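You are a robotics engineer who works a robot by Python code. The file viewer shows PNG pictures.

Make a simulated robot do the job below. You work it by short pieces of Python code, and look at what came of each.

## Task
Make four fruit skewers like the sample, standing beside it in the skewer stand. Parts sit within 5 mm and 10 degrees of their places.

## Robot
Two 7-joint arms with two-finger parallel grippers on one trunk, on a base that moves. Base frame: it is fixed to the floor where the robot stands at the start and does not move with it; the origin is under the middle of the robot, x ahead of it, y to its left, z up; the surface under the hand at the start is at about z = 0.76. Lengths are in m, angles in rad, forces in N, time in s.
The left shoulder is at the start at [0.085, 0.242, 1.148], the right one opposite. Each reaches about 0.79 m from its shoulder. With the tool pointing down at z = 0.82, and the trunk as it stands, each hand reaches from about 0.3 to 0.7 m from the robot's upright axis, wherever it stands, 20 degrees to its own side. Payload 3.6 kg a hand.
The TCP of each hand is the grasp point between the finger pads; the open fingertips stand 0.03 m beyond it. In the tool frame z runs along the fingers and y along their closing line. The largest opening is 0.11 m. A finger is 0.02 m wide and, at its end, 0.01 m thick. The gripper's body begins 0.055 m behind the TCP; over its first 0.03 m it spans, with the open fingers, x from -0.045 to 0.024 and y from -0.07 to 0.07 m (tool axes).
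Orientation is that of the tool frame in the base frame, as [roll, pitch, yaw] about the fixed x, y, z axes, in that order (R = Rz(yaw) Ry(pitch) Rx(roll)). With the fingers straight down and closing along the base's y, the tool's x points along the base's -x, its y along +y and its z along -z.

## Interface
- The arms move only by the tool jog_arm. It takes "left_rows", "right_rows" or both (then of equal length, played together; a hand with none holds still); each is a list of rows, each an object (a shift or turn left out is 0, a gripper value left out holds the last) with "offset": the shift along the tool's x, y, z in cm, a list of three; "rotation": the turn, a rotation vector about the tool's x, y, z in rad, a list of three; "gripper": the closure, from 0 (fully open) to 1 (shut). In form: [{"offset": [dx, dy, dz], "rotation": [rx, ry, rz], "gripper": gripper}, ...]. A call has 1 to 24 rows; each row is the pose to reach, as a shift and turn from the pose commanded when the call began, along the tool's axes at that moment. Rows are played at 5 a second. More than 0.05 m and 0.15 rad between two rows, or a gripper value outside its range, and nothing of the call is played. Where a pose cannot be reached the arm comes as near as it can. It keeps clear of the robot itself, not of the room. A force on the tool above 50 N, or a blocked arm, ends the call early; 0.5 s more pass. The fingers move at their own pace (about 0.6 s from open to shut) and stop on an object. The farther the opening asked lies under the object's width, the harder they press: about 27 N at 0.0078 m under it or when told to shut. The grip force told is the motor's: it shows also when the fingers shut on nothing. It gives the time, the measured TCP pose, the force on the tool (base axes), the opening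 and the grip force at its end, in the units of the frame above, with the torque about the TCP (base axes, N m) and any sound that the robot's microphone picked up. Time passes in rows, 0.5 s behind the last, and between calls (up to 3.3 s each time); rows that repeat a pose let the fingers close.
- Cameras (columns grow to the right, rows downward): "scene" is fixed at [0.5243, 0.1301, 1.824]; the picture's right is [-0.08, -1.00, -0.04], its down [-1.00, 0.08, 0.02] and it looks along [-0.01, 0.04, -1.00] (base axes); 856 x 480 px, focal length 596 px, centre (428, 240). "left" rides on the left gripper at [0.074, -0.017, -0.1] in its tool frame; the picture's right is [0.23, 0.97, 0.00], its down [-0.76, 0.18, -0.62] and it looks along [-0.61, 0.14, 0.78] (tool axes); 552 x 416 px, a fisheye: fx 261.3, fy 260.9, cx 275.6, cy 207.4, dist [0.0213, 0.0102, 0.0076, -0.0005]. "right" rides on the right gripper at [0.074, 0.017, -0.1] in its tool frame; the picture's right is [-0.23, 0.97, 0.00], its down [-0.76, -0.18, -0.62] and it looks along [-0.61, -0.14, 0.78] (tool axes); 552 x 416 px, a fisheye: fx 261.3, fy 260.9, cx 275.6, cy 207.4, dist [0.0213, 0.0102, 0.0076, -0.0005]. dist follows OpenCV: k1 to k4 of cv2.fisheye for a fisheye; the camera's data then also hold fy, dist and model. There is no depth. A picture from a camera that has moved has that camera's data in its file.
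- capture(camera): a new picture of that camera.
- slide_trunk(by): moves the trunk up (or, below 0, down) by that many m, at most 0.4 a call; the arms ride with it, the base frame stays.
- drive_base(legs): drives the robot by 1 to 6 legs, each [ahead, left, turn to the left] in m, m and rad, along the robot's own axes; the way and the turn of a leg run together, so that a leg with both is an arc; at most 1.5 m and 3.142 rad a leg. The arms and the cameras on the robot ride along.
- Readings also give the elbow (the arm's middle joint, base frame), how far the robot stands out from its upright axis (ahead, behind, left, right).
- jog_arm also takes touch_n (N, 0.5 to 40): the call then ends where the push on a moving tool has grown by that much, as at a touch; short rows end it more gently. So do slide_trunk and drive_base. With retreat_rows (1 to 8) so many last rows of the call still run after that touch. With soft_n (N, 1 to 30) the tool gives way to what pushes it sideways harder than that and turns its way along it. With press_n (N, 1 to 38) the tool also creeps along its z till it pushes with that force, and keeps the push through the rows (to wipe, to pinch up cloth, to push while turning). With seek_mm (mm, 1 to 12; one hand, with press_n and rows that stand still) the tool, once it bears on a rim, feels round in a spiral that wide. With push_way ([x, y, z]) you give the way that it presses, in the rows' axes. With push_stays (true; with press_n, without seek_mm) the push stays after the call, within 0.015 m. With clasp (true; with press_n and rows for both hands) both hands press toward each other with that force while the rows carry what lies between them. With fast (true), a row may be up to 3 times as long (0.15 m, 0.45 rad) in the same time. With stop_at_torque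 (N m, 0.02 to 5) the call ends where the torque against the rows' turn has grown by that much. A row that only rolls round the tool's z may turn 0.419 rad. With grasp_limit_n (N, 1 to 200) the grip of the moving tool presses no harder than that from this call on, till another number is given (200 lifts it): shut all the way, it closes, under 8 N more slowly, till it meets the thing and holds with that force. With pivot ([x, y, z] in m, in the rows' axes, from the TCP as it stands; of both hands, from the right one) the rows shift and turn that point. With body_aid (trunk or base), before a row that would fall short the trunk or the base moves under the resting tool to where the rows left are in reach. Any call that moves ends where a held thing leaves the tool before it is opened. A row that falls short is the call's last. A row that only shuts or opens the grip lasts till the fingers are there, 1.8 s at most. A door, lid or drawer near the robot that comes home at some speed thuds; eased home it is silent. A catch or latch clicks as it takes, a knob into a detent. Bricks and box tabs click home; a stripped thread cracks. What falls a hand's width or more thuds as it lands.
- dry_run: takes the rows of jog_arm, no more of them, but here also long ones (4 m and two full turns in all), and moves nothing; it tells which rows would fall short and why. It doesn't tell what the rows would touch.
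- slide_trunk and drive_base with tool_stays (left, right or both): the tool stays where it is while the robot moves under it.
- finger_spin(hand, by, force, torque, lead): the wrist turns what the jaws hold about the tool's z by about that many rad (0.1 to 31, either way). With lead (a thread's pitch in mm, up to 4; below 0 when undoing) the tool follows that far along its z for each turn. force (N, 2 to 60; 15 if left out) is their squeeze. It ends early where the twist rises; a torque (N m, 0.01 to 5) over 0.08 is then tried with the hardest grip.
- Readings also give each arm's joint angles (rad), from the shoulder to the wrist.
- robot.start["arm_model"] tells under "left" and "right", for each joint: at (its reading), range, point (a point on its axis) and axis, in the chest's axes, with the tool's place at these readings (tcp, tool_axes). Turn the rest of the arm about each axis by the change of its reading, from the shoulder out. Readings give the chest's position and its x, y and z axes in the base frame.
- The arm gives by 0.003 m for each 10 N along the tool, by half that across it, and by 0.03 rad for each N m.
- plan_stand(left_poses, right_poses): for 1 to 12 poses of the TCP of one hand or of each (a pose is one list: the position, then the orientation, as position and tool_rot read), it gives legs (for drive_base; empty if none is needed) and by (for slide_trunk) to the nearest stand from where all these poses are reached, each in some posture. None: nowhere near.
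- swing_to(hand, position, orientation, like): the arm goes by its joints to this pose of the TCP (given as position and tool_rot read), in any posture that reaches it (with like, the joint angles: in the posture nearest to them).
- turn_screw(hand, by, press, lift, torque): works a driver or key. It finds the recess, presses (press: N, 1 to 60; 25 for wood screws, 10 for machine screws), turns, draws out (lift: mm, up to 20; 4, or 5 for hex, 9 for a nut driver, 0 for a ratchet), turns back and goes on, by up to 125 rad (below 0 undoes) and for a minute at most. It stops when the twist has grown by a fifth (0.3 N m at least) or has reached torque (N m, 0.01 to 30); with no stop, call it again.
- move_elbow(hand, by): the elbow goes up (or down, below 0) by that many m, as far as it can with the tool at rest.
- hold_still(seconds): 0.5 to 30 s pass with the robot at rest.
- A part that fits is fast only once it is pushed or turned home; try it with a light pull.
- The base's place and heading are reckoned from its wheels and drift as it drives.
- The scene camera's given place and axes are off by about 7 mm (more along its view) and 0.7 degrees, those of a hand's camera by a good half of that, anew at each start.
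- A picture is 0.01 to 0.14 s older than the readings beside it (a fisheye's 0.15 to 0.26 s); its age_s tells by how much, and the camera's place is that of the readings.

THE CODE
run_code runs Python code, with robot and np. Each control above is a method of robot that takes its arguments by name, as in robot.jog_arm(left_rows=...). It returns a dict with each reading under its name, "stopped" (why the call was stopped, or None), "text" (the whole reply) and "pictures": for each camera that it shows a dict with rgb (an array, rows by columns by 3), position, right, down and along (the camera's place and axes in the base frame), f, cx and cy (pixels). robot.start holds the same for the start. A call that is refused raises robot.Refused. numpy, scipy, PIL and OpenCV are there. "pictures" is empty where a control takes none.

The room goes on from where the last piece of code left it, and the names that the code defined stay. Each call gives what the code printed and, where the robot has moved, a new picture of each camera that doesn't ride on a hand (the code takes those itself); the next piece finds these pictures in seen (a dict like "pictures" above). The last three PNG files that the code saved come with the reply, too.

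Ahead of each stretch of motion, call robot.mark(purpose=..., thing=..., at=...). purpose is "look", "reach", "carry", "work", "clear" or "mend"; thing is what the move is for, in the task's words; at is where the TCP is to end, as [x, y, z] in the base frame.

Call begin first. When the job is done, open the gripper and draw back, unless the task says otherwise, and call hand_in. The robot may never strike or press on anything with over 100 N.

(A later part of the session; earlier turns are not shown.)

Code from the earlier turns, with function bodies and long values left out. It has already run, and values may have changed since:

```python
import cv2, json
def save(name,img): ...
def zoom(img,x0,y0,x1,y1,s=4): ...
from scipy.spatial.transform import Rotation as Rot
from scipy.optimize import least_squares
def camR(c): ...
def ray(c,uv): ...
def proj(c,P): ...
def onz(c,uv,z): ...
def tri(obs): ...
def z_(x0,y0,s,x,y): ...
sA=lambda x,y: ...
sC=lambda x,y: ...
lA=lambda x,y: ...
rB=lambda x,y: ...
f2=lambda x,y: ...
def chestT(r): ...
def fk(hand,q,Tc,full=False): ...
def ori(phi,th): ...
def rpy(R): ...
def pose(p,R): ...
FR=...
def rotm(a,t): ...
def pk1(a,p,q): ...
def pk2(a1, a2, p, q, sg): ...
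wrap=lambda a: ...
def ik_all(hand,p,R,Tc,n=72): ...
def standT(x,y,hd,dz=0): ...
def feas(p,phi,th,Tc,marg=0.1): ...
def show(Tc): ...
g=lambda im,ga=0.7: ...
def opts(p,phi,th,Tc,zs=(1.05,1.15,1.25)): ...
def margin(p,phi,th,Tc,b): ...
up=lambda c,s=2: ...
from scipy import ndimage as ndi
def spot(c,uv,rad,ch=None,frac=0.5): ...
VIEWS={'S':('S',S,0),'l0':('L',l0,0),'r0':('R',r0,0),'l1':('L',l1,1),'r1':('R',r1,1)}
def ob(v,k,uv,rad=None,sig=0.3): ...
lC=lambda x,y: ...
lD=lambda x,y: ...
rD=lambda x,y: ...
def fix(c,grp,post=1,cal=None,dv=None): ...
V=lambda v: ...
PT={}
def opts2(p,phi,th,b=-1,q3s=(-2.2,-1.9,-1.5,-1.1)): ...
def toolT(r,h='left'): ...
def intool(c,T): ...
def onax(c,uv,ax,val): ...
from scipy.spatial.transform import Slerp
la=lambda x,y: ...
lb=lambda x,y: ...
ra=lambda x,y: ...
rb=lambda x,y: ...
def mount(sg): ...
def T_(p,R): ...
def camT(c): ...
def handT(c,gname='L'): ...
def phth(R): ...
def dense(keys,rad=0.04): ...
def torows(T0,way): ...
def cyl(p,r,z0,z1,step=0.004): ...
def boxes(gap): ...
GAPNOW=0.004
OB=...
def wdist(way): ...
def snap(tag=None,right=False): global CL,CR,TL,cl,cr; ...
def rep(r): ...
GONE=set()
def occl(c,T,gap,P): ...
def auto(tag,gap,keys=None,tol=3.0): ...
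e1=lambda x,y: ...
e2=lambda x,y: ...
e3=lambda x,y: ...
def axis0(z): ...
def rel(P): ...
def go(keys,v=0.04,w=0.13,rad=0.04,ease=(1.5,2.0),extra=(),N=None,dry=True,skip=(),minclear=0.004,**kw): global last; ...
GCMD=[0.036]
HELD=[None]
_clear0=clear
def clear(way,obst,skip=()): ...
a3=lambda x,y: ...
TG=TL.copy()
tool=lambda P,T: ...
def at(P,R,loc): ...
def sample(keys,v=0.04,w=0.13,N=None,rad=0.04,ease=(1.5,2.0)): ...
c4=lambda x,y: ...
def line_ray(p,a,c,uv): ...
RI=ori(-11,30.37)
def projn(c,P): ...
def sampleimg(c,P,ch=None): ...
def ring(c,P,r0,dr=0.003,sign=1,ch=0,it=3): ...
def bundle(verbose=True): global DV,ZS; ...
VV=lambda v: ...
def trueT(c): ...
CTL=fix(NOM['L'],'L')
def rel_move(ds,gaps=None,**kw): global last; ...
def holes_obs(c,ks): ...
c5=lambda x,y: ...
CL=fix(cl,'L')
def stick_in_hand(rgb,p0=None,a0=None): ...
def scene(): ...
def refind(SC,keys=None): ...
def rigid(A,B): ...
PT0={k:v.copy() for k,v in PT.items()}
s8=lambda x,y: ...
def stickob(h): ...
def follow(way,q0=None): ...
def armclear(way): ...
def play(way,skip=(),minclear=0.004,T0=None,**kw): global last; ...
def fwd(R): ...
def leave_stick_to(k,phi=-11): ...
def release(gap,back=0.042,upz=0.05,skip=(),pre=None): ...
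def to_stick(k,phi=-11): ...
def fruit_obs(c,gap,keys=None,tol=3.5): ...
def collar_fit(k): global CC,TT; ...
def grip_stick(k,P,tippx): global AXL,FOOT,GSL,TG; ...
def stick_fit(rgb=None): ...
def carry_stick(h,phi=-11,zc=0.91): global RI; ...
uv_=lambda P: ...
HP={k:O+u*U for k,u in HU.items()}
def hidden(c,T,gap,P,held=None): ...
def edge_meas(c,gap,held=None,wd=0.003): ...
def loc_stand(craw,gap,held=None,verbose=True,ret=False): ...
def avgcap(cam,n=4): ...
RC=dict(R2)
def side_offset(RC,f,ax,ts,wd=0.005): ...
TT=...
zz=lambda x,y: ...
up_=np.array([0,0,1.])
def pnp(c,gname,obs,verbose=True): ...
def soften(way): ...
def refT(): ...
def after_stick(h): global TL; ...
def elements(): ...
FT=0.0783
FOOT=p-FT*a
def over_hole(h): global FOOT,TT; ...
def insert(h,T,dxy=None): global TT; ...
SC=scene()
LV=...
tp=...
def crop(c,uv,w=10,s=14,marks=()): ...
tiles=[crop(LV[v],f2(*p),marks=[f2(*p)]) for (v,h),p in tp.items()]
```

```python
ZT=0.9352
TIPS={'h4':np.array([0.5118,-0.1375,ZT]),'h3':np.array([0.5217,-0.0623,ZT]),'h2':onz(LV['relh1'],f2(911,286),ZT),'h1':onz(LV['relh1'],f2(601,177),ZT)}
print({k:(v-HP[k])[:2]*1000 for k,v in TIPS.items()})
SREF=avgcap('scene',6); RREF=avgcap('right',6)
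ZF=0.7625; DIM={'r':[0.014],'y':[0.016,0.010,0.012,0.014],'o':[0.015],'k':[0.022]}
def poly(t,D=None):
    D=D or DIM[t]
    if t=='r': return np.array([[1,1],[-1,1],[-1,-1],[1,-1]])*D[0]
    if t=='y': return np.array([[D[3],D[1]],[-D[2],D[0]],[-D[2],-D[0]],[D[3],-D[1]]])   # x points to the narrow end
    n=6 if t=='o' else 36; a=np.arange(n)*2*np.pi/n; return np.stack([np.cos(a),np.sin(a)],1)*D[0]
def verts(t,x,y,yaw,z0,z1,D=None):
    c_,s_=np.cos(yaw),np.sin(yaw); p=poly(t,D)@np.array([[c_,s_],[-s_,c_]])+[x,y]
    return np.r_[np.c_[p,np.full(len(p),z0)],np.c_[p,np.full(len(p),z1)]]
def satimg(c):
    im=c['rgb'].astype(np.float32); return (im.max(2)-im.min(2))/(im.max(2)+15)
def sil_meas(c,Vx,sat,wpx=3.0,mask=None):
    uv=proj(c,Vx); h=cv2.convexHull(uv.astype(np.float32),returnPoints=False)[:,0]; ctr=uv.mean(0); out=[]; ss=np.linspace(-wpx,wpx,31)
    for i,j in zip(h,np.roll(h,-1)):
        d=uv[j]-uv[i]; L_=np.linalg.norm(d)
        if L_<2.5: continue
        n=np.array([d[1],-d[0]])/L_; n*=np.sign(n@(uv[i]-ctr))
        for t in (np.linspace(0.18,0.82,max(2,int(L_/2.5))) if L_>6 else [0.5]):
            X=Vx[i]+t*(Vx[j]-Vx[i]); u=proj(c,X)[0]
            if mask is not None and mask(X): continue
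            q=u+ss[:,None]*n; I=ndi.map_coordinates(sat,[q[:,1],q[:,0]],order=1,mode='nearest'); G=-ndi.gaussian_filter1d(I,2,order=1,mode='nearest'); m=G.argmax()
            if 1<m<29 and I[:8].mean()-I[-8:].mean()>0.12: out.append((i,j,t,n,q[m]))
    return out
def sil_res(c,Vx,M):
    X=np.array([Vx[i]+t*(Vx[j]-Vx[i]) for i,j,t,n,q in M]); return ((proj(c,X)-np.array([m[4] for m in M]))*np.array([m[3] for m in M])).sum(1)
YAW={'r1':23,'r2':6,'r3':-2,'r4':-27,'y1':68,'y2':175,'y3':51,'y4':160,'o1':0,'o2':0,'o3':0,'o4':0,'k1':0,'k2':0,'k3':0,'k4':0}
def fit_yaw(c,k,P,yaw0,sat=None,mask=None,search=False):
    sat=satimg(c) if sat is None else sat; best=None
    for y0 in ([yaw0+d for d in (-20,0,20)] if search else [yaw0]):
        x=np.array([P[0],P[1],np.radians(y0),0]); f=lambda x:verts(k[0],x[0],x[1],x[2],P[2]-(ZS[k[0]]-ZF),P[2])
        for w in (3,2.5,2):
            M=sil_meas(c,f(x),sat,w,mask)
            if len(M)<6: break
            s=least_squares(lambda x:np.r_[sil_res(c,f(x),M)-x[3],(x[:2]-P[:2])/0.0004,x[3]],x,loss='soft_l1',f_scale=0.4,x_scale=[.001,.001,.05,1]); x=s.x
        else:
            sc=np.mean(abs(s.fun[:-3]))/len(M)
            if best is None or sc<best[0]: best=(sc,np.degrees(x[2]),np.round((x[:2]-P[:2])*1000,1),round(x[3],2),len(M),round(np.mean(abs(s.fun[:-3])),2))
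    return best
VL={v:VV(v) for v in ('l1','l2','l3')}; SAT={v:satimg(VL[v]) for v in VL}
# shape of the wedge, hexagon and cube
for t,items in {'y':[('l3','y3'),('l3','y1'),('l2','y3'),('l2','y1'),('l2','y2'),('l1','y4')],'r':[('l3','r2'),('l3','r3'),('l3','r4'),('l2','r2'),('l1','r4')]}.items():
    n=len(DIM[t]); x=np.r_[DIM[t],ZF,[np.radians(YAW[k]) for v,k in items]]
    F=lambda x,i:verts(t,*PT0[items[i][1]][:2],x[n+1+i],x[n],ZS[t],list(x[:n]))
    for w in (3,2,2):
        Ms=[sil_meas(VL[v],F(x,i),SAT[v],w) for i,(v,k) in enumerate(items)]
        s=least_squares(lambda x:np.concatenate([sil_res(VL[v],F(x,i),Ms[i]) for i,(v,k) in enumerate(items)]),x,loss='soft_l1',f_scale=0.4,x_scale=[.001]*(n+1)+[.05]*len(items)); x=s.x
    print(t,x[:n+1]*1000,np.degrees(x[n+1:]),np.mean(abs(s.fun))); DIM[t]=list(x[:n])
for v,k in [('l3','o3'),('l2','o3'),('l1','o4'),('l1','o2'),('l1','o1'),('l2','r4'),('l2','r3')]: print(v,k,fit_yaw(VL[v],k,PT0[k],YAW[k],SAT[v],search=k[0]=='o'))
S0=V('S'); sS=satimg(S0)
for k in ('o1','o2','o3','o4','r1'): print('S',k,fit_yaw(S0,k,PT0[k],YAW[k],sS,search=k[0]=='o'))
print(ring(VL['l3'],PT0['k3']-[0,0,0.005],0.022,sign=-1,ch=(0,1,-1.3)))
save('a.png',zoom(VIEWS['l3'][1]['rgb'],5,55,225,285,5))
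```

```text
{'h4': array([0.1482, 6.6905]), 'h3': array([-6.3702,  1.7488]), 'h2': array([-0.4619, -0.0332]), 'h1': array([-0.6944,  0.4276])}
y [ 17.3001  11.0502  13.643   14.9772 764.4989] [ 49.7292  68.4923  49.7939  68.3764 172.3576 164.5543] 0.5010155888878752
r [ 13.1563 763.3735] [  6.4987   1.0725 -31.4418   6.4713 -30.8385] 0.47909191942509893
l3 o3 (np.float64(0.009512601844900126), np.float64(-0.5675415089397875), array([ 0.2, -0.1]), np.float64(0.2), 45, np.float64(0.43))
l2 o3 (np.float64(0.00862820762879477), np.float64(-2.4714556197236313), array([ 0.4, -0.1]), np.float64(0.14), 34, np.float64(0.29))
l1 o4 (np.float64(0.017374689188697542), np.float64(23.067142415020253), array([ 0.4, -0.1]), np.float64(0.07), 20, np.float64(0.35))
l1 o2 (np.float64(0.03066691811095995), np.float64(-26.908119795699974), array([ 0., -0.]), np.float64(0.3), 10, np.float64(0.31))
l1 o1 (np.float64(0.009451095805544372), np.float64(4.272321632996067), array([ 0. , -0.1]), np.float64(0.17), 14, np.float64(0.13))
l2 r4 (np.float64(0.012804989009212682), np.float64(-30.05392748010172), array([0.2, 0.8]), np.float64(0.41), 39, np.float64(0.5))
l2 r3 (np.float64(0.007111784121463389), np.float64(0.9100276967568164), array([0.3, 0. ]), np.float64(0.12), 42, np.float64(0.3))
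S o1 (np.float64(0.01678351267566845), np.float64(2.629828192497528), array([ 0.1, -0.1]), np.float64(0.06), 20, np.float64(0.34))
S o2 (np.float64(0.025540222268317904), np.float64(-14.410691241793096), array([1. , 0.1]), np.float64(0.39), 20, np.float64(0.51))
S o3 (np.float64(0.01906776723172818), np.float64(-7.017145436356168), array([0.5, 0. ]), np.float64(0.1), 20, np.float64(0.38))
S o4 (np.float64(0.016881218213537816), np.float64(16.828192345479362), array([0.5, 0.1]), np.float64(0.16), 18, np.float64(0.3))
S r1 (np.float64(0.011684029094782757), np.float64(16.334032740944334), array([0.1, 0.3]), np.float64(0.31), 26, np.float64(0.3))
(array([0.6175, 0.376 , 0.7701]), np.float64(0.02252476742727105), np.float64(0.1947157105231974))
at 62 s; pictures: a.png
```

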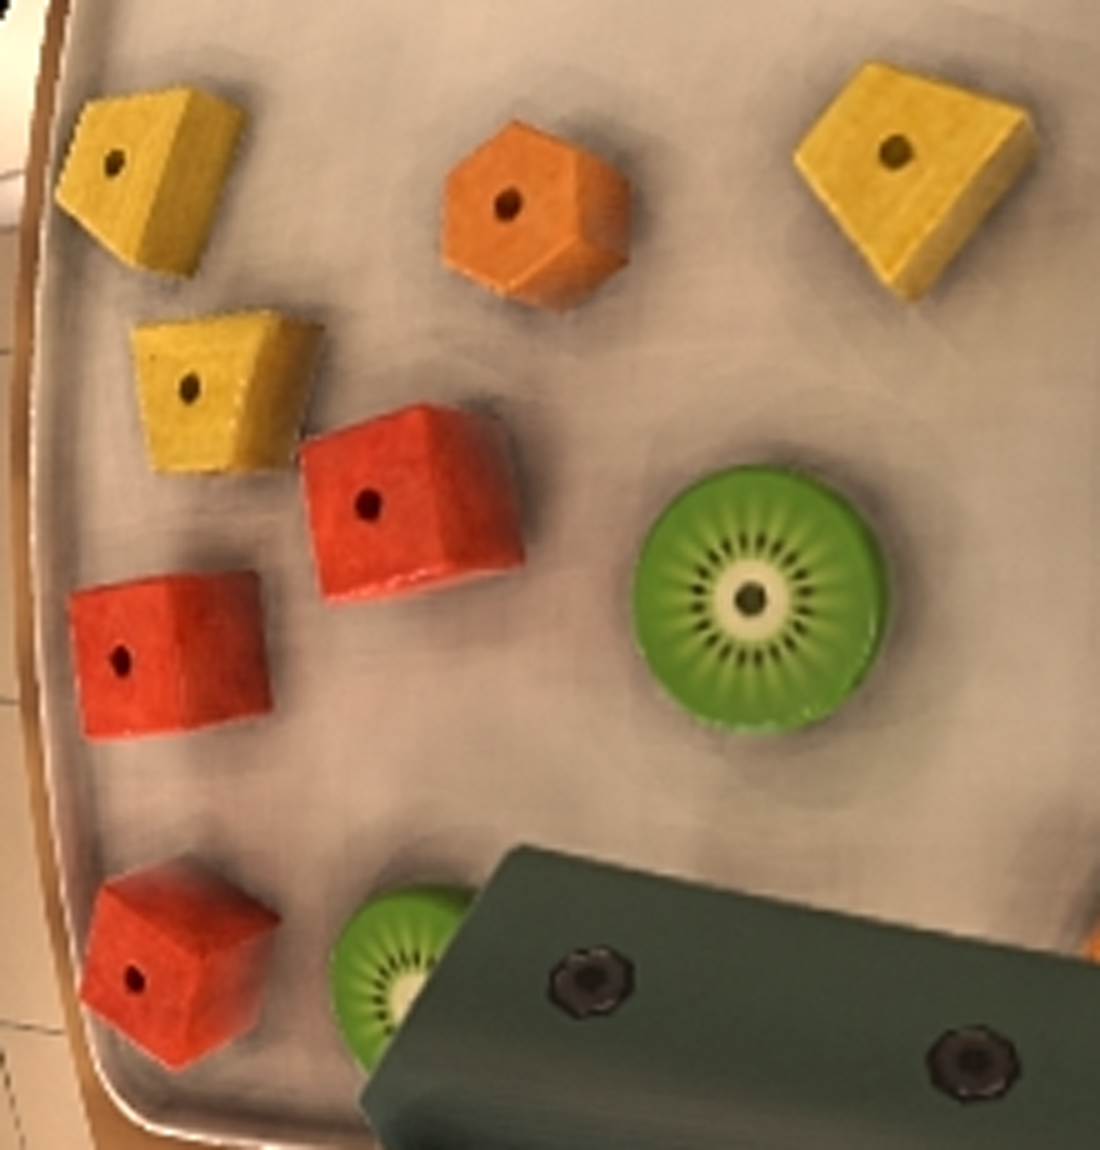

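```python
def satimg(c):
    im=c['rgb'].astype(np.float32); return -(0.6*im[...,2]+0.4*im[...,1])/200
zq=lambda x,y:z_(5,55,5,x,y)
W=np.array([onz(VL['l3'],zq(*p),ZS['y']) for p in [(872,62),(794,158),(903,299),(1031,112),(896,153)]]); W=(W-W[4])[:4,:2]
ax=(W[0]+W[1]-W[2]-W[3]); ax/=np.linalg.norm(ax); print(np.degrees(np.arctan2(ax[1],ax[0])),1000*W@np.array([ax,[-ax[1],ax[0]]]).T)
W=np.array([onz(VL['l3'],zq(*p),ZS['r']) for p in [(302,443),(427,404),(444,583),(325,602),(369,506)]]); print((W-W[4])[:4,:2]*1000)
print('floor',line_ray(W[2],up_,VL['l3'],zq(524,560))[0],line_ray(onz(VL['l3'],zq(188,88),ZS['y']),up_,VL['l3'],zq(245,110))[0])
def satimg(c): return -c['rgb'][...,2].astype(np.float32)/200
SAT={v:satimg(VL[v]) for v in VL}
for t,items in {'y':[('l3','y3'),('l3','y1'),('l2','y3'),('l2','y1'),('l2','y2'),('l1','y4')],'r':[('l3','r2'),('l3','r3'),('l3','r4'),('l2','r2'),('l1','r4')],'o':[('l3','o3'),('l2','o3'),('l1','o4'),('l1','o3')]}.items():
    YAW.update(o3=-1,o4=23,r4=-31,y3=50,y2=172,y4=164,r3=1,o1=4,o2=-22,r1=18)
    n=len(DIM[t]); x=np.r_[DIM[t],ZF,[np.radians(YAW[k]) for v,k in items]]
    F=lambda x,i:verts(t,*PT0[items[i][1]][:2],x[n+1+i],x[n],ZS[t],list(x[:n]))
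    for w in (3,2,2):
        Ms=[sil_meas(VL[v],F(x,i),SAT[v],w) for i,(v,k) in enumerate(items)]
        s=least_squares(lambda x:np.concatenate([sil_res(VL[v],F(x,i),Ms[i]) for i,(v,k) in enumerate(items)]),x,loss='soft_l1',f_scale=0.4,x_scale=[.001]*(n+1)+[.05]*len(items)); x=s.x
    print(t,x[:n+1]*1000,np.degrees(x[n+1:]),np.mean(abs(s.fun))); DIM[t]=list(x[:n])
# rim of the tray
print('rim',tri([(V('S'),sA(75,700)),(VL['l3'],zq(36,480))]))
print('rim corner',tri([(VL['l1'],lC(42,240)),(VV('r2'),e3(145,752)),(VL['l2'],f2(574,505))]))
SC=fix(SREF,'S'); new=dict(refind(SC,[k for k in FR if k not in('r4','k4','y4')]))
save('a.png',zoom(SREF['rgb'],190,30,380,260,4))
```

```text
49.36269737783927 [[ 13.3304  -9.623 ]
 [ 13.461    9.8357]
 [-15.9668  17.6539]
 [-13.2216 -17.4412]]
[[ 12.2535  13.4618]
 [ 14.7334 -12.6761]
 [-14.0506 -13.8513]
 [-14.3905  10.8784]]
floor [0.6257 0.4233 0.7632] [0.7245 0.4856 0.7653]
y [ 17.1956  10.6049  13.4239  15.2219 763.5185] [ 53.3096  68.4152  47.0032  68.2394 170.2754 177.7262] 0.5014610704096566
r [ 13.1661 762.8674] [  4.3859   0.7673 -35.2529   5.5034 -32.5814] 0.5029803799838686
o [ 14.8652 763.0769] [ 2.6462 -3.0619 23.6831 -4.065 ] 0.47767958203332467
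rim (array([0.6594, 0.5368, 0.7735]), [array([0. , 0.2]), array([-0. , -0.3])])
rim corner (array([0.5022, 0.2695, 0.7676]), [array([-1.9, -0.4]), array([ 0.7, -0.6]), array([-2.8,  0.5])])
r1 [ 0.1 -1. ] 118; r2 [ 0.4 -0.9] 112; r3 [ 0.5 -0.7] 110; y1 [ 0.4 -1.1] 125; y2 [ 0.4 -1. ] 136; y3 [-0.4 -1.2] 131; k1 [ 0.1 -0.9] 135; k2 [-0.4 -0.8] 143; k3 [-0.4 -0.9] 164; o1 [ 0.1 -1.2] 134; o2 [-0.8 -0.8] 114; o3 [-0.3 -1.4] 127; o4 [-0.8 -0.8] 85;
at 62 s; pictures: a.png
```

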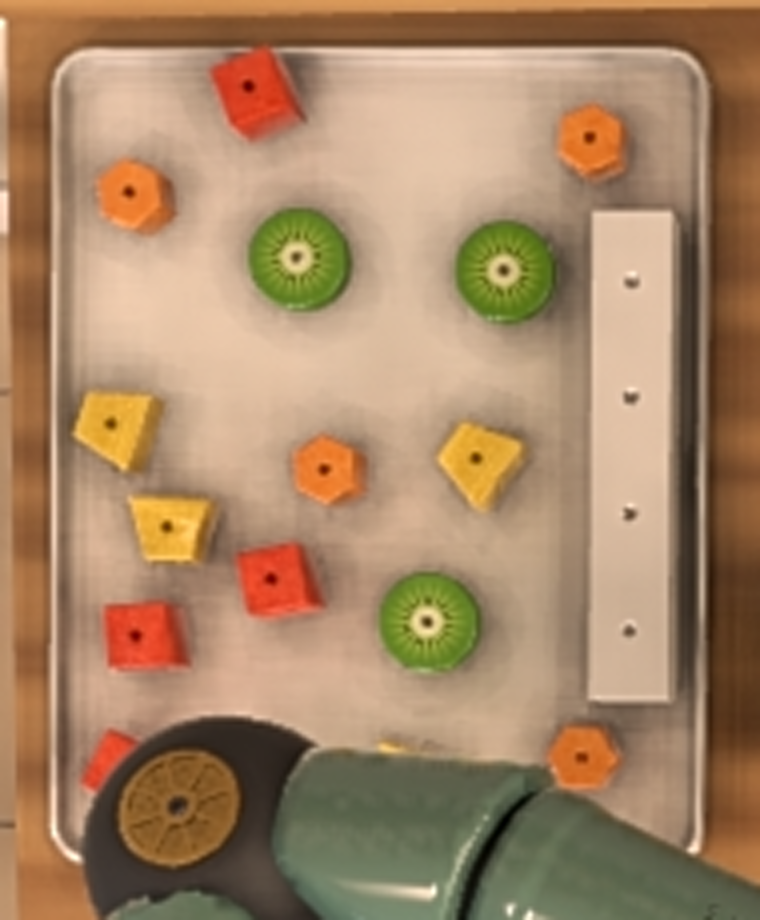

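```python
ks=list(new); R2d,t2d=rigid(np.array([PT[k][:2] for k in ks]),np.array([new[k][:2] for k in ks]))
for k in FR: PT[k]=np.r_[R2d@PT[k][:2]+t2d,PT[k][2]]
ZF=0.763
YPOLY=np.array([[13.4,9.8],[-16,17.7],[-13.2,-17.4],[13.3,-9.6]])/1000
def poly(t,D=None):
    if t=='r': return np.array([[1,1],[-1,1],[-1,-1],[1,-1]])*0.0135
    if t=='y': return YPOLY
    n=6 if t=='o' else 36; a=np.arange(n)*2*np.pi/n; return np.stack([np.cos(a),np.sin(a)],1)*(0.015 if t=='o' else 0.0225)
def prism(Vx,step=0.003):
    n=len(Vx)//2; out=[]
    for i in range(n):
        a,b=Vx[i],Vx[(i+1)%n]
        for t in np.linspace(0,1,max(1,int(np.linalg.norm(b-a)/step)),endpoint=False):
            for z in np.linspace(Vx[0,2],Vx[n,2],max(2,int((Vx[n,2]-Vx[0,2])/0.004))): out.append([*(a+t*(b-a))[:2],z])
    return np.array(out)
def satimg(c):
    im=c['rgb'].astype(np.float32); return (im.max(2)-im.min(2))/(im.max(2)+15)
SAT={v:satimg(VL[v]) for v in VL}
for v,k in [('l3','y3'),('l2','y3'),('l3','y1'),('l2','y1'),('l2','y2'),('l1','y2'),('l1','y4')]: print(v,k,fit_yaw(VL[v],k,PT0[k],YAW[k],SAT[v])[1:])
YAW.update(y3=49.4,y1=66,y2=171,y4=161,r2=6,r3=1,r4=-31,r1=18,o1=3,o2=-22,o3=-2,o4=22)
for k in FR: OB[k]=prism(verts(k[0],*PT[k][:2],np.radians(YAW[k]),ZF,PT[k][2]))
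s4=lambda x,y:z_(190,30,4,x,y)
cs=[onz(SC,s4(*p),0.7735) for p in [(54,50),(708,49),(701,868),(52,860)]]; print(cs)
def rect(cs,z0,z1,inset=0):
    cs=np.array(cs); c=cs.mean(0); cs=cs+inset*np.sqrt(2)*(c-cs)/np.linalg.norm(c-cs,axis=1)[:,None]
    return prism(np.r_[np.c_[cs[:,:2],[z0]*4],np.c_[cs[:,:2],[z1]*4]])
OB['rim']=np.r_[rect(cs,0.77,0.774,0.002),rect(cs,0.763,0.767,0.006)]
hs=[onz(SC,s4(*p),0.79) for p in [(592,212),(673,212),(669,699),(589,699)]]; OB['holder']=np.r_[rect(hs,0.763,0.79),rect(hs,0.789,0.79,0.008)]
for i,p in enumerate([(631,281),(631,397),(630,513),(629,631)]): PT['q%d'%(i+1)]=onz(SC,s4(*p),0.79)
GR={'r':dict(th=30,ahead=0.006,side=0,zl=0.768,w=0.027),'y':dict(th=25,ahead=0.0115,side=0.0036,zl=0.767,w=0.0335),'k':dict(th=15,ahead=0.008,side=0,zl=0.765,w=0.045),'o':dict(th=22,ahead=0.007,side=0,zl=0.767,w=0.026)}
CORNER=np.array([-0.01,0,0.03])
def grasp(k,phi,P=None):
    G=GR[k[0]]; R=ori(phi,G['th']); P=PT[k] if P is None else P
    low=np.array([P[0],P[1],G['zl']])-G['ahead']*fwd(R)+G['side']*R[:,1]     # tool y points to the right
    return low-R@CORNER,R
print(ori(0,30))
def gclear(k,phi,gone=(),extra=0.013):
    p,R=grasp(k,phi); way=[(p+[0,0,z],R,GR[k[0]]['w']+extra) for z in (0,0.01,0.03)]
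    c=_clear0(way,OB,[k]+list(gone))[0]; return '%d:%.0f %s'%(phi,c[0],c[1])
reds=['r1','r2','r3','r4']; yel=['y1','y2','y3','y4']; kiw=['k1','k2','k3','k4']
for k in reds: print(k,[gclear(k,YAW[k]+d) for d in (0,90)])
for k in yel: print(k,[gclear(k,YAW[k]+d,reds) for d in (-15,)])
for k in kiw: print(k,[gclear(k,a,reds+yel) for a in (-10,10,30,50,70,90)])
for k in ['o1','o2','o3','o4']: print(k,[gclear(k,YAW[k]+30+d,reds+yel+kiw) for d in (-60,0,60)])
print('cone',np.linalg.norm(onax(CTL,a3(738,872),1,0.0)-onax(CTL,a3(632,790),1,0.0)))
```

```text
l3 y3 (np.float64(47.47388012653654), array([0.7, 1.4]), np.float64(-0.42), 56, np.float64(0.43))
l2 y3 (np.float64(46.54304701978658), array([0.7, 1.2]), np.float64(-0.57), 43, np.float64(0.45))
l3 y1 (np.float64(68.51195274333045), array([0.9, 2. ]), np.float64(0.03), 48, np.float64(0.48))
l2 y1 (np.float64(69.37937499962499), array([0.5, 2.2]), np.float64(-0.41), 37, np.float64(0.45))
l2 y2 (np.float64(173.43043854542753), array([-0.5,  0.1]), np.float64(0.52), 38, np.float64(0.49))
l1 y2 (np.float64(173.01362647539227), array([-0.1,  0.2]), np.float64(0.56), 22, np.float64(0.51))
l1 y4 (np.float64(160.5840956975877), array([-0.2,  1.6]), np.float64(-0.05), 27, np.float64(0.46))
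[array([0.882 , 0.5174, 0.7735]), array([0.8539, 0.2309, 0.7735]), array([0.4993, 0.2668, 0.7735]), array([0.5284, 0.5533, 0.7735])]
[[ 0.866  0.     0.5  ]
 [ 0.    -1.     0.   ]
 [ 0.5    0.    -0.866]]
r1 ['18:1 rim', '108:0 rim']
r2 ['6:9 y2', '96:6 o3']
r3 ['1:8 rim', '91:3 y2']
r4 ['-31:2 rim', '59:2 rim']
y1 ['51:5 y2']
y2 ['156:0 y1']
y3 ['34:3 holder']
y4 ['146:11 k4']
k1 ['-10:19 o1', '10:25 k2', '30:31 k2', '50:42 o3', '70:32 o3', '90:33 o3']
k2 ['-10:0 holder', '10:0 holder', '30:0 holder', '50:7 holder', '70:8 o2', '90:16 o2']
k3 ['-10:28 holder', '10:25 holder', '30:28 holder', '50:35 holder', '70:34 o3', '90:25 o3']
k4 ['-10:15 rim', '10:8 rim', '30:0 rim', '50:0 rim', '70:0 rim', '90:0 rim']
o1 ['-27:2 rim', '33:5 rim', '93:18 rim']
o2 ['-52:1 holder', '8:13 rim', '68:1 holder']
o3 ['-32:70 rim', '28:52 holder', '88:61 holder']
o4 ['-8:14 holder', '52:0 holder', '112:0 holder']
cone 0.01297790719172112
at 62 s; pictures: none, as the robot has not moved
```

```python
ZL={}
def grasp(k,phi,P=None):
    G=GR[k[0]]; R=ori(phi,G['th']); P=PT[k] if P is None else P
    low=np.array([P[0],P[1],ZL.get(k,G['zl'])])-G['ahead']*fwd(R)+G['side']*R[:,1]
    return low-R@CORNER,R
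ZL.update(r1=0.7745,r4=0.7745)
def slerp(Ra,Rb,t): return Slerp([0,1],Rot.from_matrix([Ra,Rb]))(t).as_matrix()
def reach_way(k,phi,extra=0.013,via=None,hpre=0.045):
    T=refT(); p,R=T[:3,3],T[:3,:3]; pg,Rg=grasp(k,phi); gap=GR[k[0]]['w']+extra; ph0,th0,_=phth(R); th1=GR[k[0]]['th']
    pts=[p]; 
    if p[2]<0.985: pts.append(np.array([p[0]+0.015,p[1]+0.015,0.995]))
    pts+=[np.array(v) for v in (via or [(0.615,0.235,0.995)])]+[pg+[0,0,hpre+0.05],pg+[0,0,hpre]]
    L_=np.r_[0,np.cumsum([np.linalg.norm(b-a) for a,b in zip(pts,pts[1:])])]; s0=L_[1] if p[2]<0.985 else 0; u=np.clip((L_-s0)/(L_[-2]-s0),0,1)
    keys=[(q,R if i==0 else ori(ph0+t*(phi-ph0),th0+t*(th1-th0)),GCMD[0]+t*(gap-GCMD[0]),0.06) for i,(q,t) in enumerate(zip(pts,u))]
    return soften(sample(keys,v=0.046,w=0.14)),pg,T
def check(way,T0,skip=()):
    print(len(way),[(float(a),b,c_,d_) for a,b,c_,d_ in clear(way,OB,skip)[:3]],np.array(wdist(way)),armclear(way)[0]); print(robot.dry_run(left_rows=torows(T0,way[:24]))['text'])
for k,phi in (('r2',6),('r3',1),('r4',59),('r1',18)):
    way,pg,T=reach_way(k,phi); check(way,T)
```

```text
14 [(14.8, 'sth1', 'finger', 1), (23.5, 'r2', 'finger', 13), (27.4, 'sample', 'finger', 2)] [0.293 0.339] arm clear 0.112, joint margin 0.19 (j4), min|q6| 0.98, end q [ 0.77  1.79 -1.26  2.14  0.94 -0.98 -1.25]
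every row is in reach
15 [(14.9, 'sth1', 'finger', 1), (23.5, 'r3', 'finger', 14), (26.7, 'sample', 'finger', 2)] [0.288 0.345] arm clear 0.112, joint margin 0.17 (j4), min|q6| 0.67, end q [ 0.91  1.95 -1.52  2.12  0.81 -0.67 -1.46]
every row is in reach
15 [(15.1, 'sth1', 'finger', 1), (27.4, 'sample', 'finger', 3), (29.8, 'r4', 'finger', 14)] [0.28  0.312] arm clear 0.112, joint margin 0.14 (j4), min|q6| 1.59, end q [ 1.04  1.81 -1.5   2.25  1.32 -1.59 -0.31]
every row is in reach
15 [(15.4, 'sth1', 'finger', 1), (25.8, 'sample', 'finger', 2), (29.8, 'r1', 'finger', 14)] [0.294 0.535] arm clear 0.113, joint margin 0.19 (j4), min|q6| 1.31, end q [ 0.96  1.16 -0.84  1.15  1.25 -1.31 -1.81]
every row is in reach
at 62 s; pictures: scene
```

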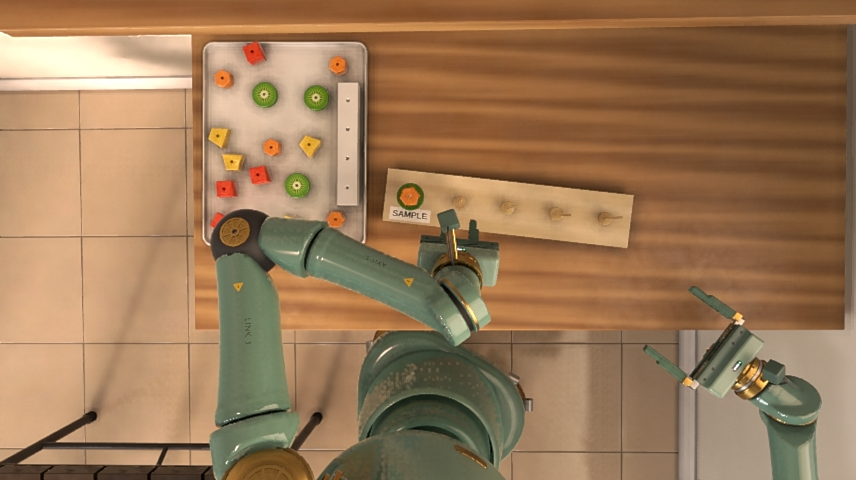

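```python
NAME={'r':'red melon cube','y':'yellow pineapple wedge','k':'kiwi slice','o':'orange melon hexagon'}
def tray_obs(c,gap,skip=()):
    return fruit_obs(c,gap,[k for k in list(FR)+['q1','q2','q3','q4'] if k not in GONE and k not in skip])
def ortho(c,P,half=0.035,n=420,yaw=0):
    "level view round P, x up and y to the left"
    s=np.linspace(half,-half,n); a=np.radians(yaw); X=P+s[:,None,None]*np.array([np.cos(a),np.sin(a),0])+s[None,:,None]*np.array([-np.sin(a),np.cos(a),0])
    uv=projn(c,X).reshape(n,n,2).astype(np.float32); return cv2.remap(c['rgb'],uv[...,0],uv[...,1],cv2.INTER_CUBIC)
def opx(P,Q,half,n,yaw=0):
    a=np.radians(yaw); d=Q-P; u=d[0]*np.cos(a)+d[1]*np.sin(a); v=-d[0]*np.sin(a)+d[1]*np.cos(a); return int(round((half-v)/(2*half)*(n-1))),int(round((half-u)/(2*half)*(n-1)))
def look_piece(k,phi):
    global CC,TT,PK
    ob_=tray_obs(CL,GCMD[0]); CC=pnp(cl,'L',ob_); TT=trueT(CC)
    rad=0.0026*261/np.linalg.norm(PT[k]-CC['position']); o=spot(CC,proj(CC,PT[k])[0],rad); o=spot(CC,o[0],rad); PK=onz(CC,o[0],PT[k][2])
    fy=fit_yaw(CC,k,PK,YAW[k],search=k[0]=='o') if k[0]!='k' else None
    print(k,'hole',PK,np.round((PK-PT[k])[:2]*1000,1),'r %.2f'%(o[1]/rad),'yaw',None if fy is None else (round(fy[1],1),fy[2:]),'ref-vis',np.round((refT()[:3,3]-TT[:3,3])*1000,1))
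    im=ortho(CC,PK,0.045,540,phi).copy(); Vx=verts(k[0],PK[0],PK[1],np.radians(YAW[k] if fy is None else fy[1]),ZF,PK[2])
    for q in list(Vx[len(Vx)//2:])+[PK]: cv2.circle(im,opx(PK,q,0.045,540,phi),2,(0,255,255),-1)
    save('a.png',im); return fy
def reach(k,phi,extra=0.013,via=None):
    way,pg,T=reach_way(k,phi,extra,via); robot.mark(purpose='reach',thing=NAME[k[0]],at=pg.tolist()); play(way,T0=T,minclear=0.008); return look_piece(k,phi)
reach('r2',6); save('l.png',cl['rgb'])
```

```text
14 rows; clear [(14.8, 'sth1', 'finger', 1), (23.5, 'r2', 'finger', 13), (27.4, 'sample', 'finger', 2)] wrist [0.293 0.339] arm clear 0.112, joint margin 0.19 (j4), min|q6| 0.98, end q [ 0.77  1.79 -1.26  2.14  0.94 -0.98 -1.25]
t 64.6 stop: None | pos [0.6289, 0.438, 0.8455] F [-1.2, -0.2, -0.6] M [-0.03, -0.02, 0.01] gap 0.0398 grip 0.1 
 q [0.813, 1.791, -1.285, 2.147, 0.948, -0.99, -1.26] elbow [0.4029, 0.6155, 1.1838] chest [0.0772, 0.1693, 1.1506]
  >> left joints allow a turn about the tool's z of: [1.745, -4.363]
 off [-1.4  0.7  2. ] ori [ 6.02 30.08 -0.11]
 pnp [ 1.3  0.3 -0.4  1.3  5.2  0.5] res [0.27 0.14 0.21 0.63 0.25 0.18 0.27 0.28]
r2 hole [0.6405 0.44   0.7904] [-0.   1.1] r 0.72 yaw (np.float64(6.0), (array([ 0.1, -1.2]), np.float64(-0.28), 59, np.float64(0.38))) ref-vis [-0.1  1.8 -0.9]
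at 65 s; pictures: scene, a.png, l.png
```

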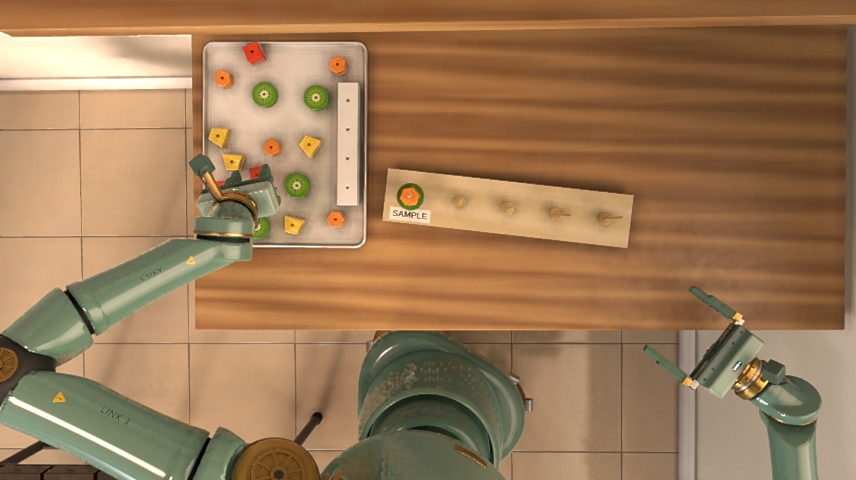

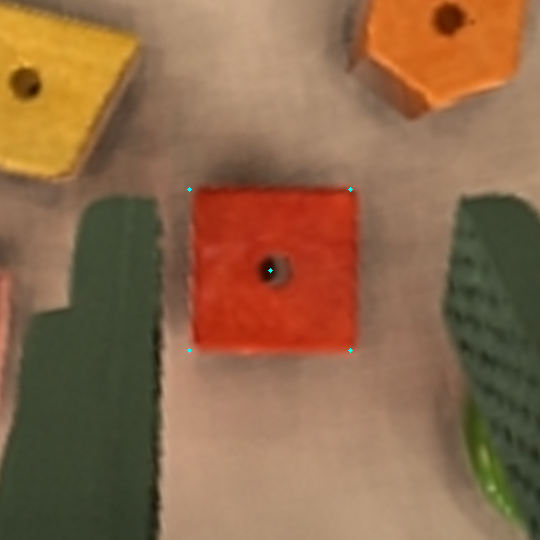

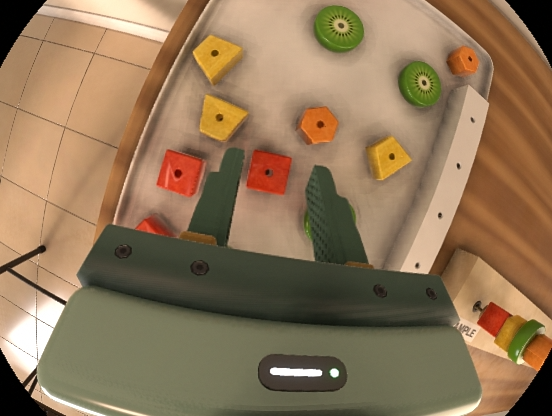

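```python
HCH={'r':(1,0,-0.8),'o':(1,0,-0.8),'y':(0.6,0.5,-0.9),'k':(0.5,0.5,0)}
def hole_fit(c,k,P):
    Q,rr,e=ring(c,P,0.0027,dr=0.0021,ch=HCH[k[0]],it=4); return Q,rr,e
def look_piece(k,phi):
    global CC,TT,PK
    ob_=[]
    for P,uv,kk in tray_obs(CL,GCMD[0]):
        if kk[0]!='q' and np.linalg.norm((P-CL['position'])[:2])<0.07: uv=proj(CL,hole_fit(CL,kk,onz(CL,uv,P[2]))[0])[0]
        ob_.append((P,uv,kk))
    CC=pnp(cl,'L',ob_) if ob_ else CL; TT=trueT(CC)
    rad=0.0026*261/np.linalg.norm(PT[k]-CC['position']); o=spot(CC,proj(CC,PT[k])[0],rad); o=spot(CC,o[0],rad); PK,rr,e=hole_fit(CC,k,onz(CC,o[0],PT[k][2]))
    fy=fit_yaw(CC,k,PK,YAW[k],search=k[0]=='o') if k[0]!='k' else None
    print(k,'hole',PK,np.round((PK-PT[k])[:2]*1000,1),'r %.2f e %.2f'%(rr*1000,e),'yaw',None if fy is None else (round(float(fy[1]),1),fy[2],fy[4],float(fy[5])),'ref-vis',np.round((refT()[:3,3]-TT[:3,3])*1000,1))
    im=ortho(CC,PK,0.04,400,phi).copy(); Vx=verts(k[0],PK[0],PK[1],np.radians(YAW[k] if fy is None else fy[1]),ZF,PK[2])
    for q in list(Vx[len(Vx)//2:])+[PK]: cv2.circle(im,opx(PK,q,0.04,400,phi),2,(0,255,255),-1)
    save('a.png',im)
    if fy is not None: YAW[k]=fy[1]
    return fy
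def inhand(k):
    "hole of the held piece, measured in the picture; in the tool frame"
    global HOLE
    c=dict(CTL); c['rgb']=cl['rgb']; Rg=TG[:3,:3]; cw=dict(c); cw.update(position=Rg@c['position'],right=Rg@c['right'],down=Rg@c['down'],along=Rg@c['along'])
    Q,rr,e=hole_fit(cw,k,Rg@HOLE); d=(Q-Rg@HOLE)*1000; HOLE=Rg.T@Q
    fy=fit_yaw(cw,k,Q,YAW[k],mask=lambda X:abs((X-Q)@Rg[:,1])>GR[k[0]]['w']/2-0.006) if k[0]=='r' else None
    print(' in hand: moved',np.round(d[:2],1),'r %.2f e %.2f'%(rr*1000,e),'side %.1f'%(HOLE[1]*1000))
    ph=phth(Rg)[0]; im=ortho(cw,Q,0.04,400,ph).copy(); Vx=verts(k[0],Q[0],Q[1],np.radians(YAW[k]),0,Q[2])
    for q in list(Vx[len(Vx)//2:])+[Q]: cv2.circle(im,opx(Q,q,0.04,400,ph),2,(0,255,255),-1)
    return im
def grip(k,phi,minclear=0.002,limit=12):
    global TG,HOLE,HGT
    pg,Rg=grasp(k,phi,PK); gap=GCMD[0]
    way=sample([(TT[:3,3],TT[:3,:3],gap),(pg+[0,0,0.025],Rg,gap,0.015),(pg,Rg,gap,0,0.014)],v=0.02)+[(pg,Rg,0.0)]
    cz=_clear0(way[:-1],OB,[k]); assert cz[0][0]>=minclear*1000,cz
    robot.mark(purpose='reach',thing=NAME[k[0]],at=pg.tolist()); play(way[:-1]+[(pg,Rg,1e-9)],T0=TT,skip=[k],minclear=0,grasp_limit_n=limit)
    GONE.add(k); del OB[k]; ob_=tray_obs(CL,GR[k[0]]['w'])
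    TG=trueT(pnp(cl,'L',ob_)) if len(ob_)>2 else refT(); print(' grip - aim',np.round((TG[:3,3]-pg)*1000,1),'ref-aim',np.round((refT()[:3,3]-pg)*1000,1))
    HOLE=tool(PK,TG); HOLE[1]=-GR[k[0]]['side']; HGT=PK[2]-ZF; im=inhand(k)
    Q=TG[:3,:3]@HOLE+TG[:3,3]; HELD[0]=tool(prism(verts(k[0],Q[0],Q[1],np.radians(YAW[k]),ZF,PK[2]),0.004),TG); return im
look_piece('r2',6)
save('b.png',grip('r2',YAW['r2']))
```

```text
pnp [ 1.4  0.4 -0.4  1.3  5.1  0.3] res [0.22 0.1  0.16 0.67 0.25 0.17 0.27 0.33]
r2 hole [0.6405 0.4389 0.7904] [-0.1 -0. ] r 2.66 e 0.13 yaw (6.0, array([ 0.1, -0.1]), 59, 0.38) ref-vis [-0.1  1.8 -0.9]
6 rows; clear [(8.8, 'y2', 'finger', 3), (11.6, 'k3', 'finger', 4), (11.9, 'r3', 'finger', 4)] wrist [0.34 0.36] arm clear 0.194, joint margin 0.37 (j4), min|q6| 0.95, end q [ 0.78  1.69 -1.36  2.06  0.8  -0.95 -1.17]
t 67.1 stop: None | pos [0.6295, 0.4373, 0.7964] F [-0.6, -0.4, 1.7] M [-0.01, 0.0, -0.02] gap 0.0269 grip 10.3 
 q [0.764, 1.682, -1.34, 2.051, 0.813, -0.946, -1.189] elbow [0.4194, 0.6085, 1.1575] chest [0.0769, 0.1692, 1.1507]
  >> left joints allow a turn about the tool's z of: [1.745, -4.189]
 off [-0.5 -0.1 -1.6] ori [ 6.06 29.61 -0.27]
 pnp [-0.2  0.7 -0.5  0.7  4.1 -1.4] res [0.06 0.08 0.22 0.5  0.42 0.13]
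 grip - aim [-0.9 -0.5 -0.9] ref-aim [-0.2 -0.2 -1.8]
 in hand: moved [-0.4 -0.1] r 2.91 e 0.09 side 0.1
at 67 s; pictures: scene, a.png, b.png
```

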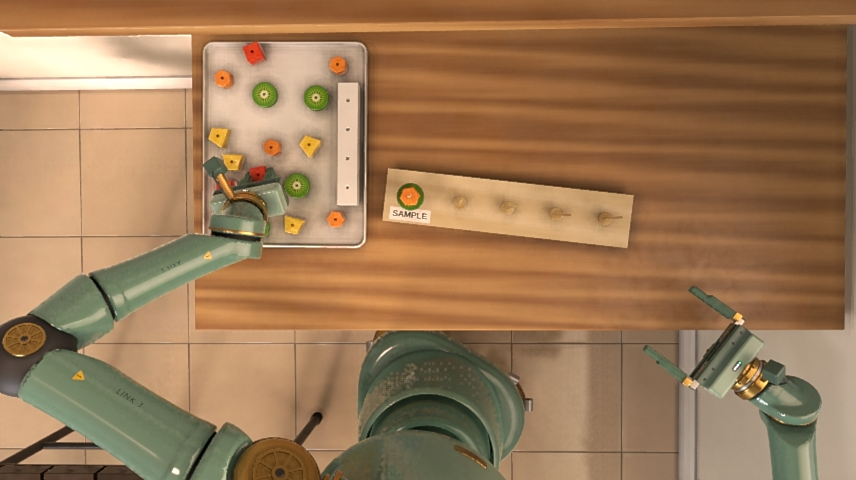

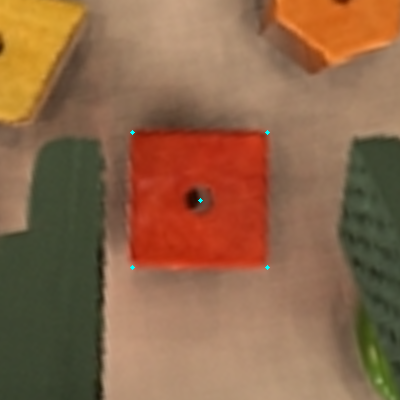

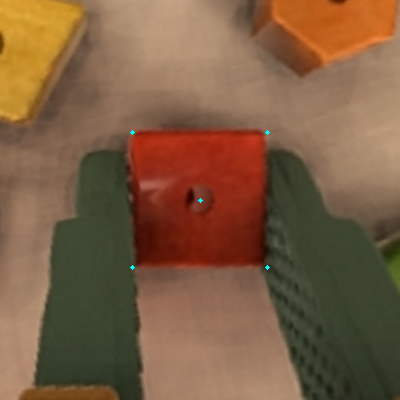

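```python
PHI={'r':-11.0,'y':-1.5,'k':-11.0,'o':-28.5}
Rz=lambda a:Rot.from_euler('z',a,degrees=True).as_matrix()
def carry_way(k,h,phi=None,via=None,dphi=None):
    global RI,BOT,AXL,GAPNOW
    GAPNOW=GR[k[0]]['w']; R0=TG[:3,:3]; AXL=R0.T@up_; BOT=HOLE-HGT*AXL; b0=R0@BOT+TG[:3,3]
    ph0=phth(R0)[0]; ph0=ph0+360 if ph0<-120 else ph0; D=((PHI[k[0]] if phi is None else phi)-ph0); RI=Rz(D)@R0; tip=TIPS[h]
    vs=[np.array(v) for v in (via or [(0.635,0.25,0.968)])]
    dirn=(vs[0]-b0)*[1,1,0]; dirn/=np.linalg.norm(dirn)
    pts=[b0,b0+[0,0,0.055]]+vs+[np.array([tip[0],tip[1],0.972]),tip+[0,0,0.007]]
    L_=np.r_[0,np.cumsum([np.linalg.norm(b-a) for a,b in zip(pts,pts[1:])])]; u=np.clip((L_-L_[1])/(L_[-2]-L_[1]),0,1)
    bl=[0,0.025]+[0.07]*len(vs)+[0.022,0]; sp=[0,0.03]+[0.046]*(len(vs)+1)+[0.014]
    keys=[(at(q,Rz(D*t)@R0,BOT),Rz(D*t)@R0,0.0,b,s) for q,t,b,s in zip(pts,u,bl,sp)]
    return soften(sample(keys,v=0.046,w=0.14))
def over_tip(k,h):
    global TT,BOT
    im=inhand(k); BOT=HOLE-HGT*AXL
    c=loc_stand(cl,GR[k[0]]['w'],held=(HOLE-HGT/2*AXL,0.028)); TT=trueT(c); b=TT[:3,:3]@BOT+TT[:3,3]
    print('bottom to tip',np.round((TIPS[h]-b)*1000,1),'axis',TT[:3,:3]@AXL,'ref-vis',np.round((refT()[:3,3]-TT[:3,3])*1000,1)); return im
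def stick_shift(h,now=None):
    "has the stick moved since its tip was measured? (scene picture, px)"
    now=now or avgcap('scene',3); u=proj(SC,TIPS[h])[0]; x0,y0=int(u[0])-9,int(u[1])-7
    return np.concatenate([zoom(im['rgb'],x0,y0,x0+18,y0+14,14) for im in (SREF,now)],1)
def carry(k,h,**kw):
    way=carry_way(k,h,**kw); robot.mark(purpose='carry',thing=NAME[k[0]],at=way[-1][0].tolist())
    cz=clear(way[2:-4],OB); assert cz[0][0]>8,cz
    play(way,T0=TG,minclear=0.0015); return over_tip(k,h)
now=avgcap('scene',4); save('a.png',np.concatenate([stick_shift(h,now) for h in ('h1','h2','h3','h4')],0))
way=carry_way('r2','h4'); check(way,TG); print(np.array([w[0]+w[1]@BOT for w in way]))
```

```text
21 [(5.4, 'sth4', 'held', 20), (10.3, 'sth4', 'finger', 20), (15.8, 'y2', 'finger', 0)] [0.302 0.502] arm clear 0.107, joint margin 0.22 (j4), min|q6| 0.96, end q [ 1.42 -0.01 -1.13  1.37  1.54 -2.46 -0.71]
every row is in reach
[[ 0.6401  0.4384  0.7729]
 [ 0.64    0.4376  0.8027]
 [ 0.6396  0.4224  0.8305]
 [ 0.6387  0.3882  0.858 ]
 [ 0.6378  0.3523  0.8866]
 [ 0.6368  0.3163  0.9152]
 [ 0.6348  0.2791  0.942 ]
 [ 0.6282  0.2376  0.9604]
 [ 0.617   0.1938  0.9683]
 [ 0.6032  0.1499  0.969 ]
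 [ 0.5893  0.106   0.9695]
 [ 0.5753  0.0622  0.9699]
 [ 0.5614  0.0183  0.9704]
 [ 0.5474 -0.0255  0.9708]
 [ 0.5335 -0.0694  0.9713]
 [ 0.5216 -0.1068  0.9717]
 [ 0.5141 -0.1302  0.9681]
 [ 0.512  -0.137   0.9561]
 [ 0.5118 -0.1375  0.9457]
 [ 0.5118 -0.1375  0.9427]
 [ 0.5118 -0.1375  0.9422]]
at 67 s; pictures: scene, a.png
```

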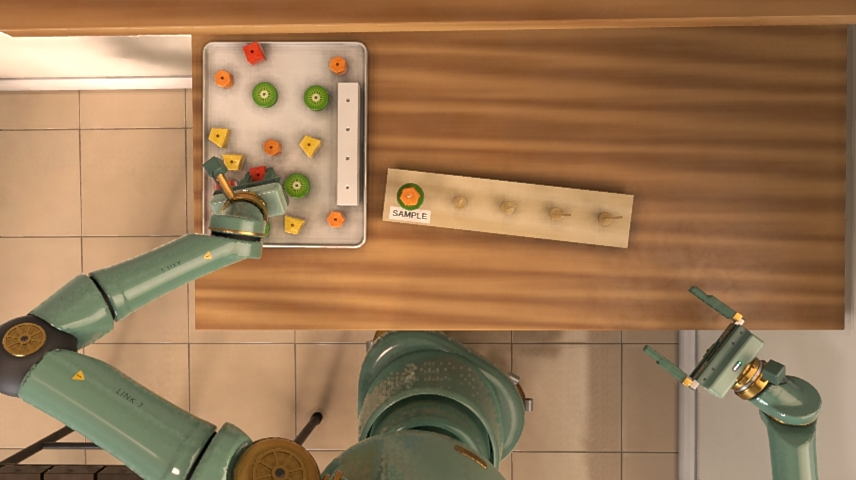

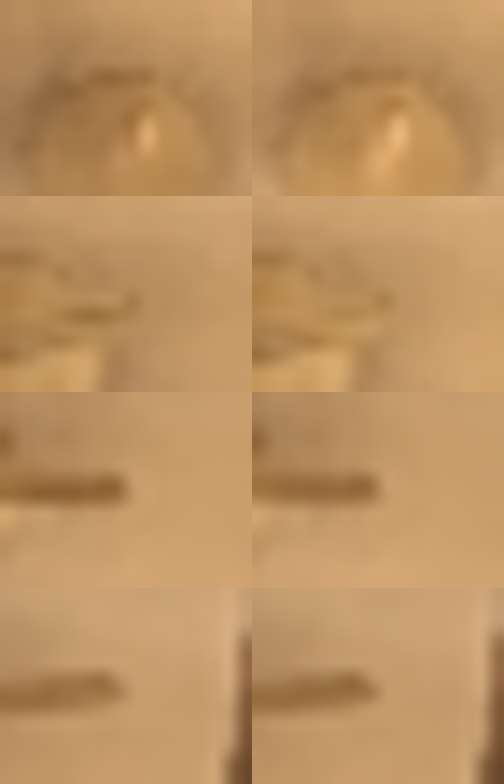

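```python
save('a.png',carry('r2','h4')); save('l.png',cl['rgb'])
```

```text
21 rows; clear [(5.4, 'sth4', 'held', 20), (10.3, 'sth4', 'finger', 20), (15.8, 'y2', 'finger', 0)] wrist [0.302 0.502] arm clear 0.107, joint margin 0.22 (j4), min|q6| 0.96, end q [ 1.42 -0.01 -1.13  1.37  1.54 -2.46 -0.71]
t 71.6 stop: None | pos [0.5026, -0.1334, 0.9734] F [-0.3, -0.2, -0.5] M [-0.03, -0.02, 0.01] gap 0.0269 grip 10.2 
 q [1.52, 0.035, -1.279, 1.37, 1.6, -2.314, -0.726] elbow [0.4729, 0.1596, 1.0825] chest [0.0769, 0.1691, 1.1514]
  >> left joints allow a turn about the tool's z of: [2.269, -3.665]
 off [ 2.   1.7 -5. ] ori [-11.16  29.61  -0.48]
 in hand: moved [0.  0.1] r 3.04 e 0.09 side -0.0
 loc [ 0.2  0.3 -1.2  0.2 -0.6 -0.7] la:12 -0.12 ul:6 -0.36 vb:69 -0.01 vf:59 -0.00 mad 0.13
bottom to tip [-2.1 -2.1 -3.2] axis [-0.0005 -0.008   1.    ] ref-vis [-0.3  0.  -0.2]
at 72 s; pictures: scene, a.png, l.png
```

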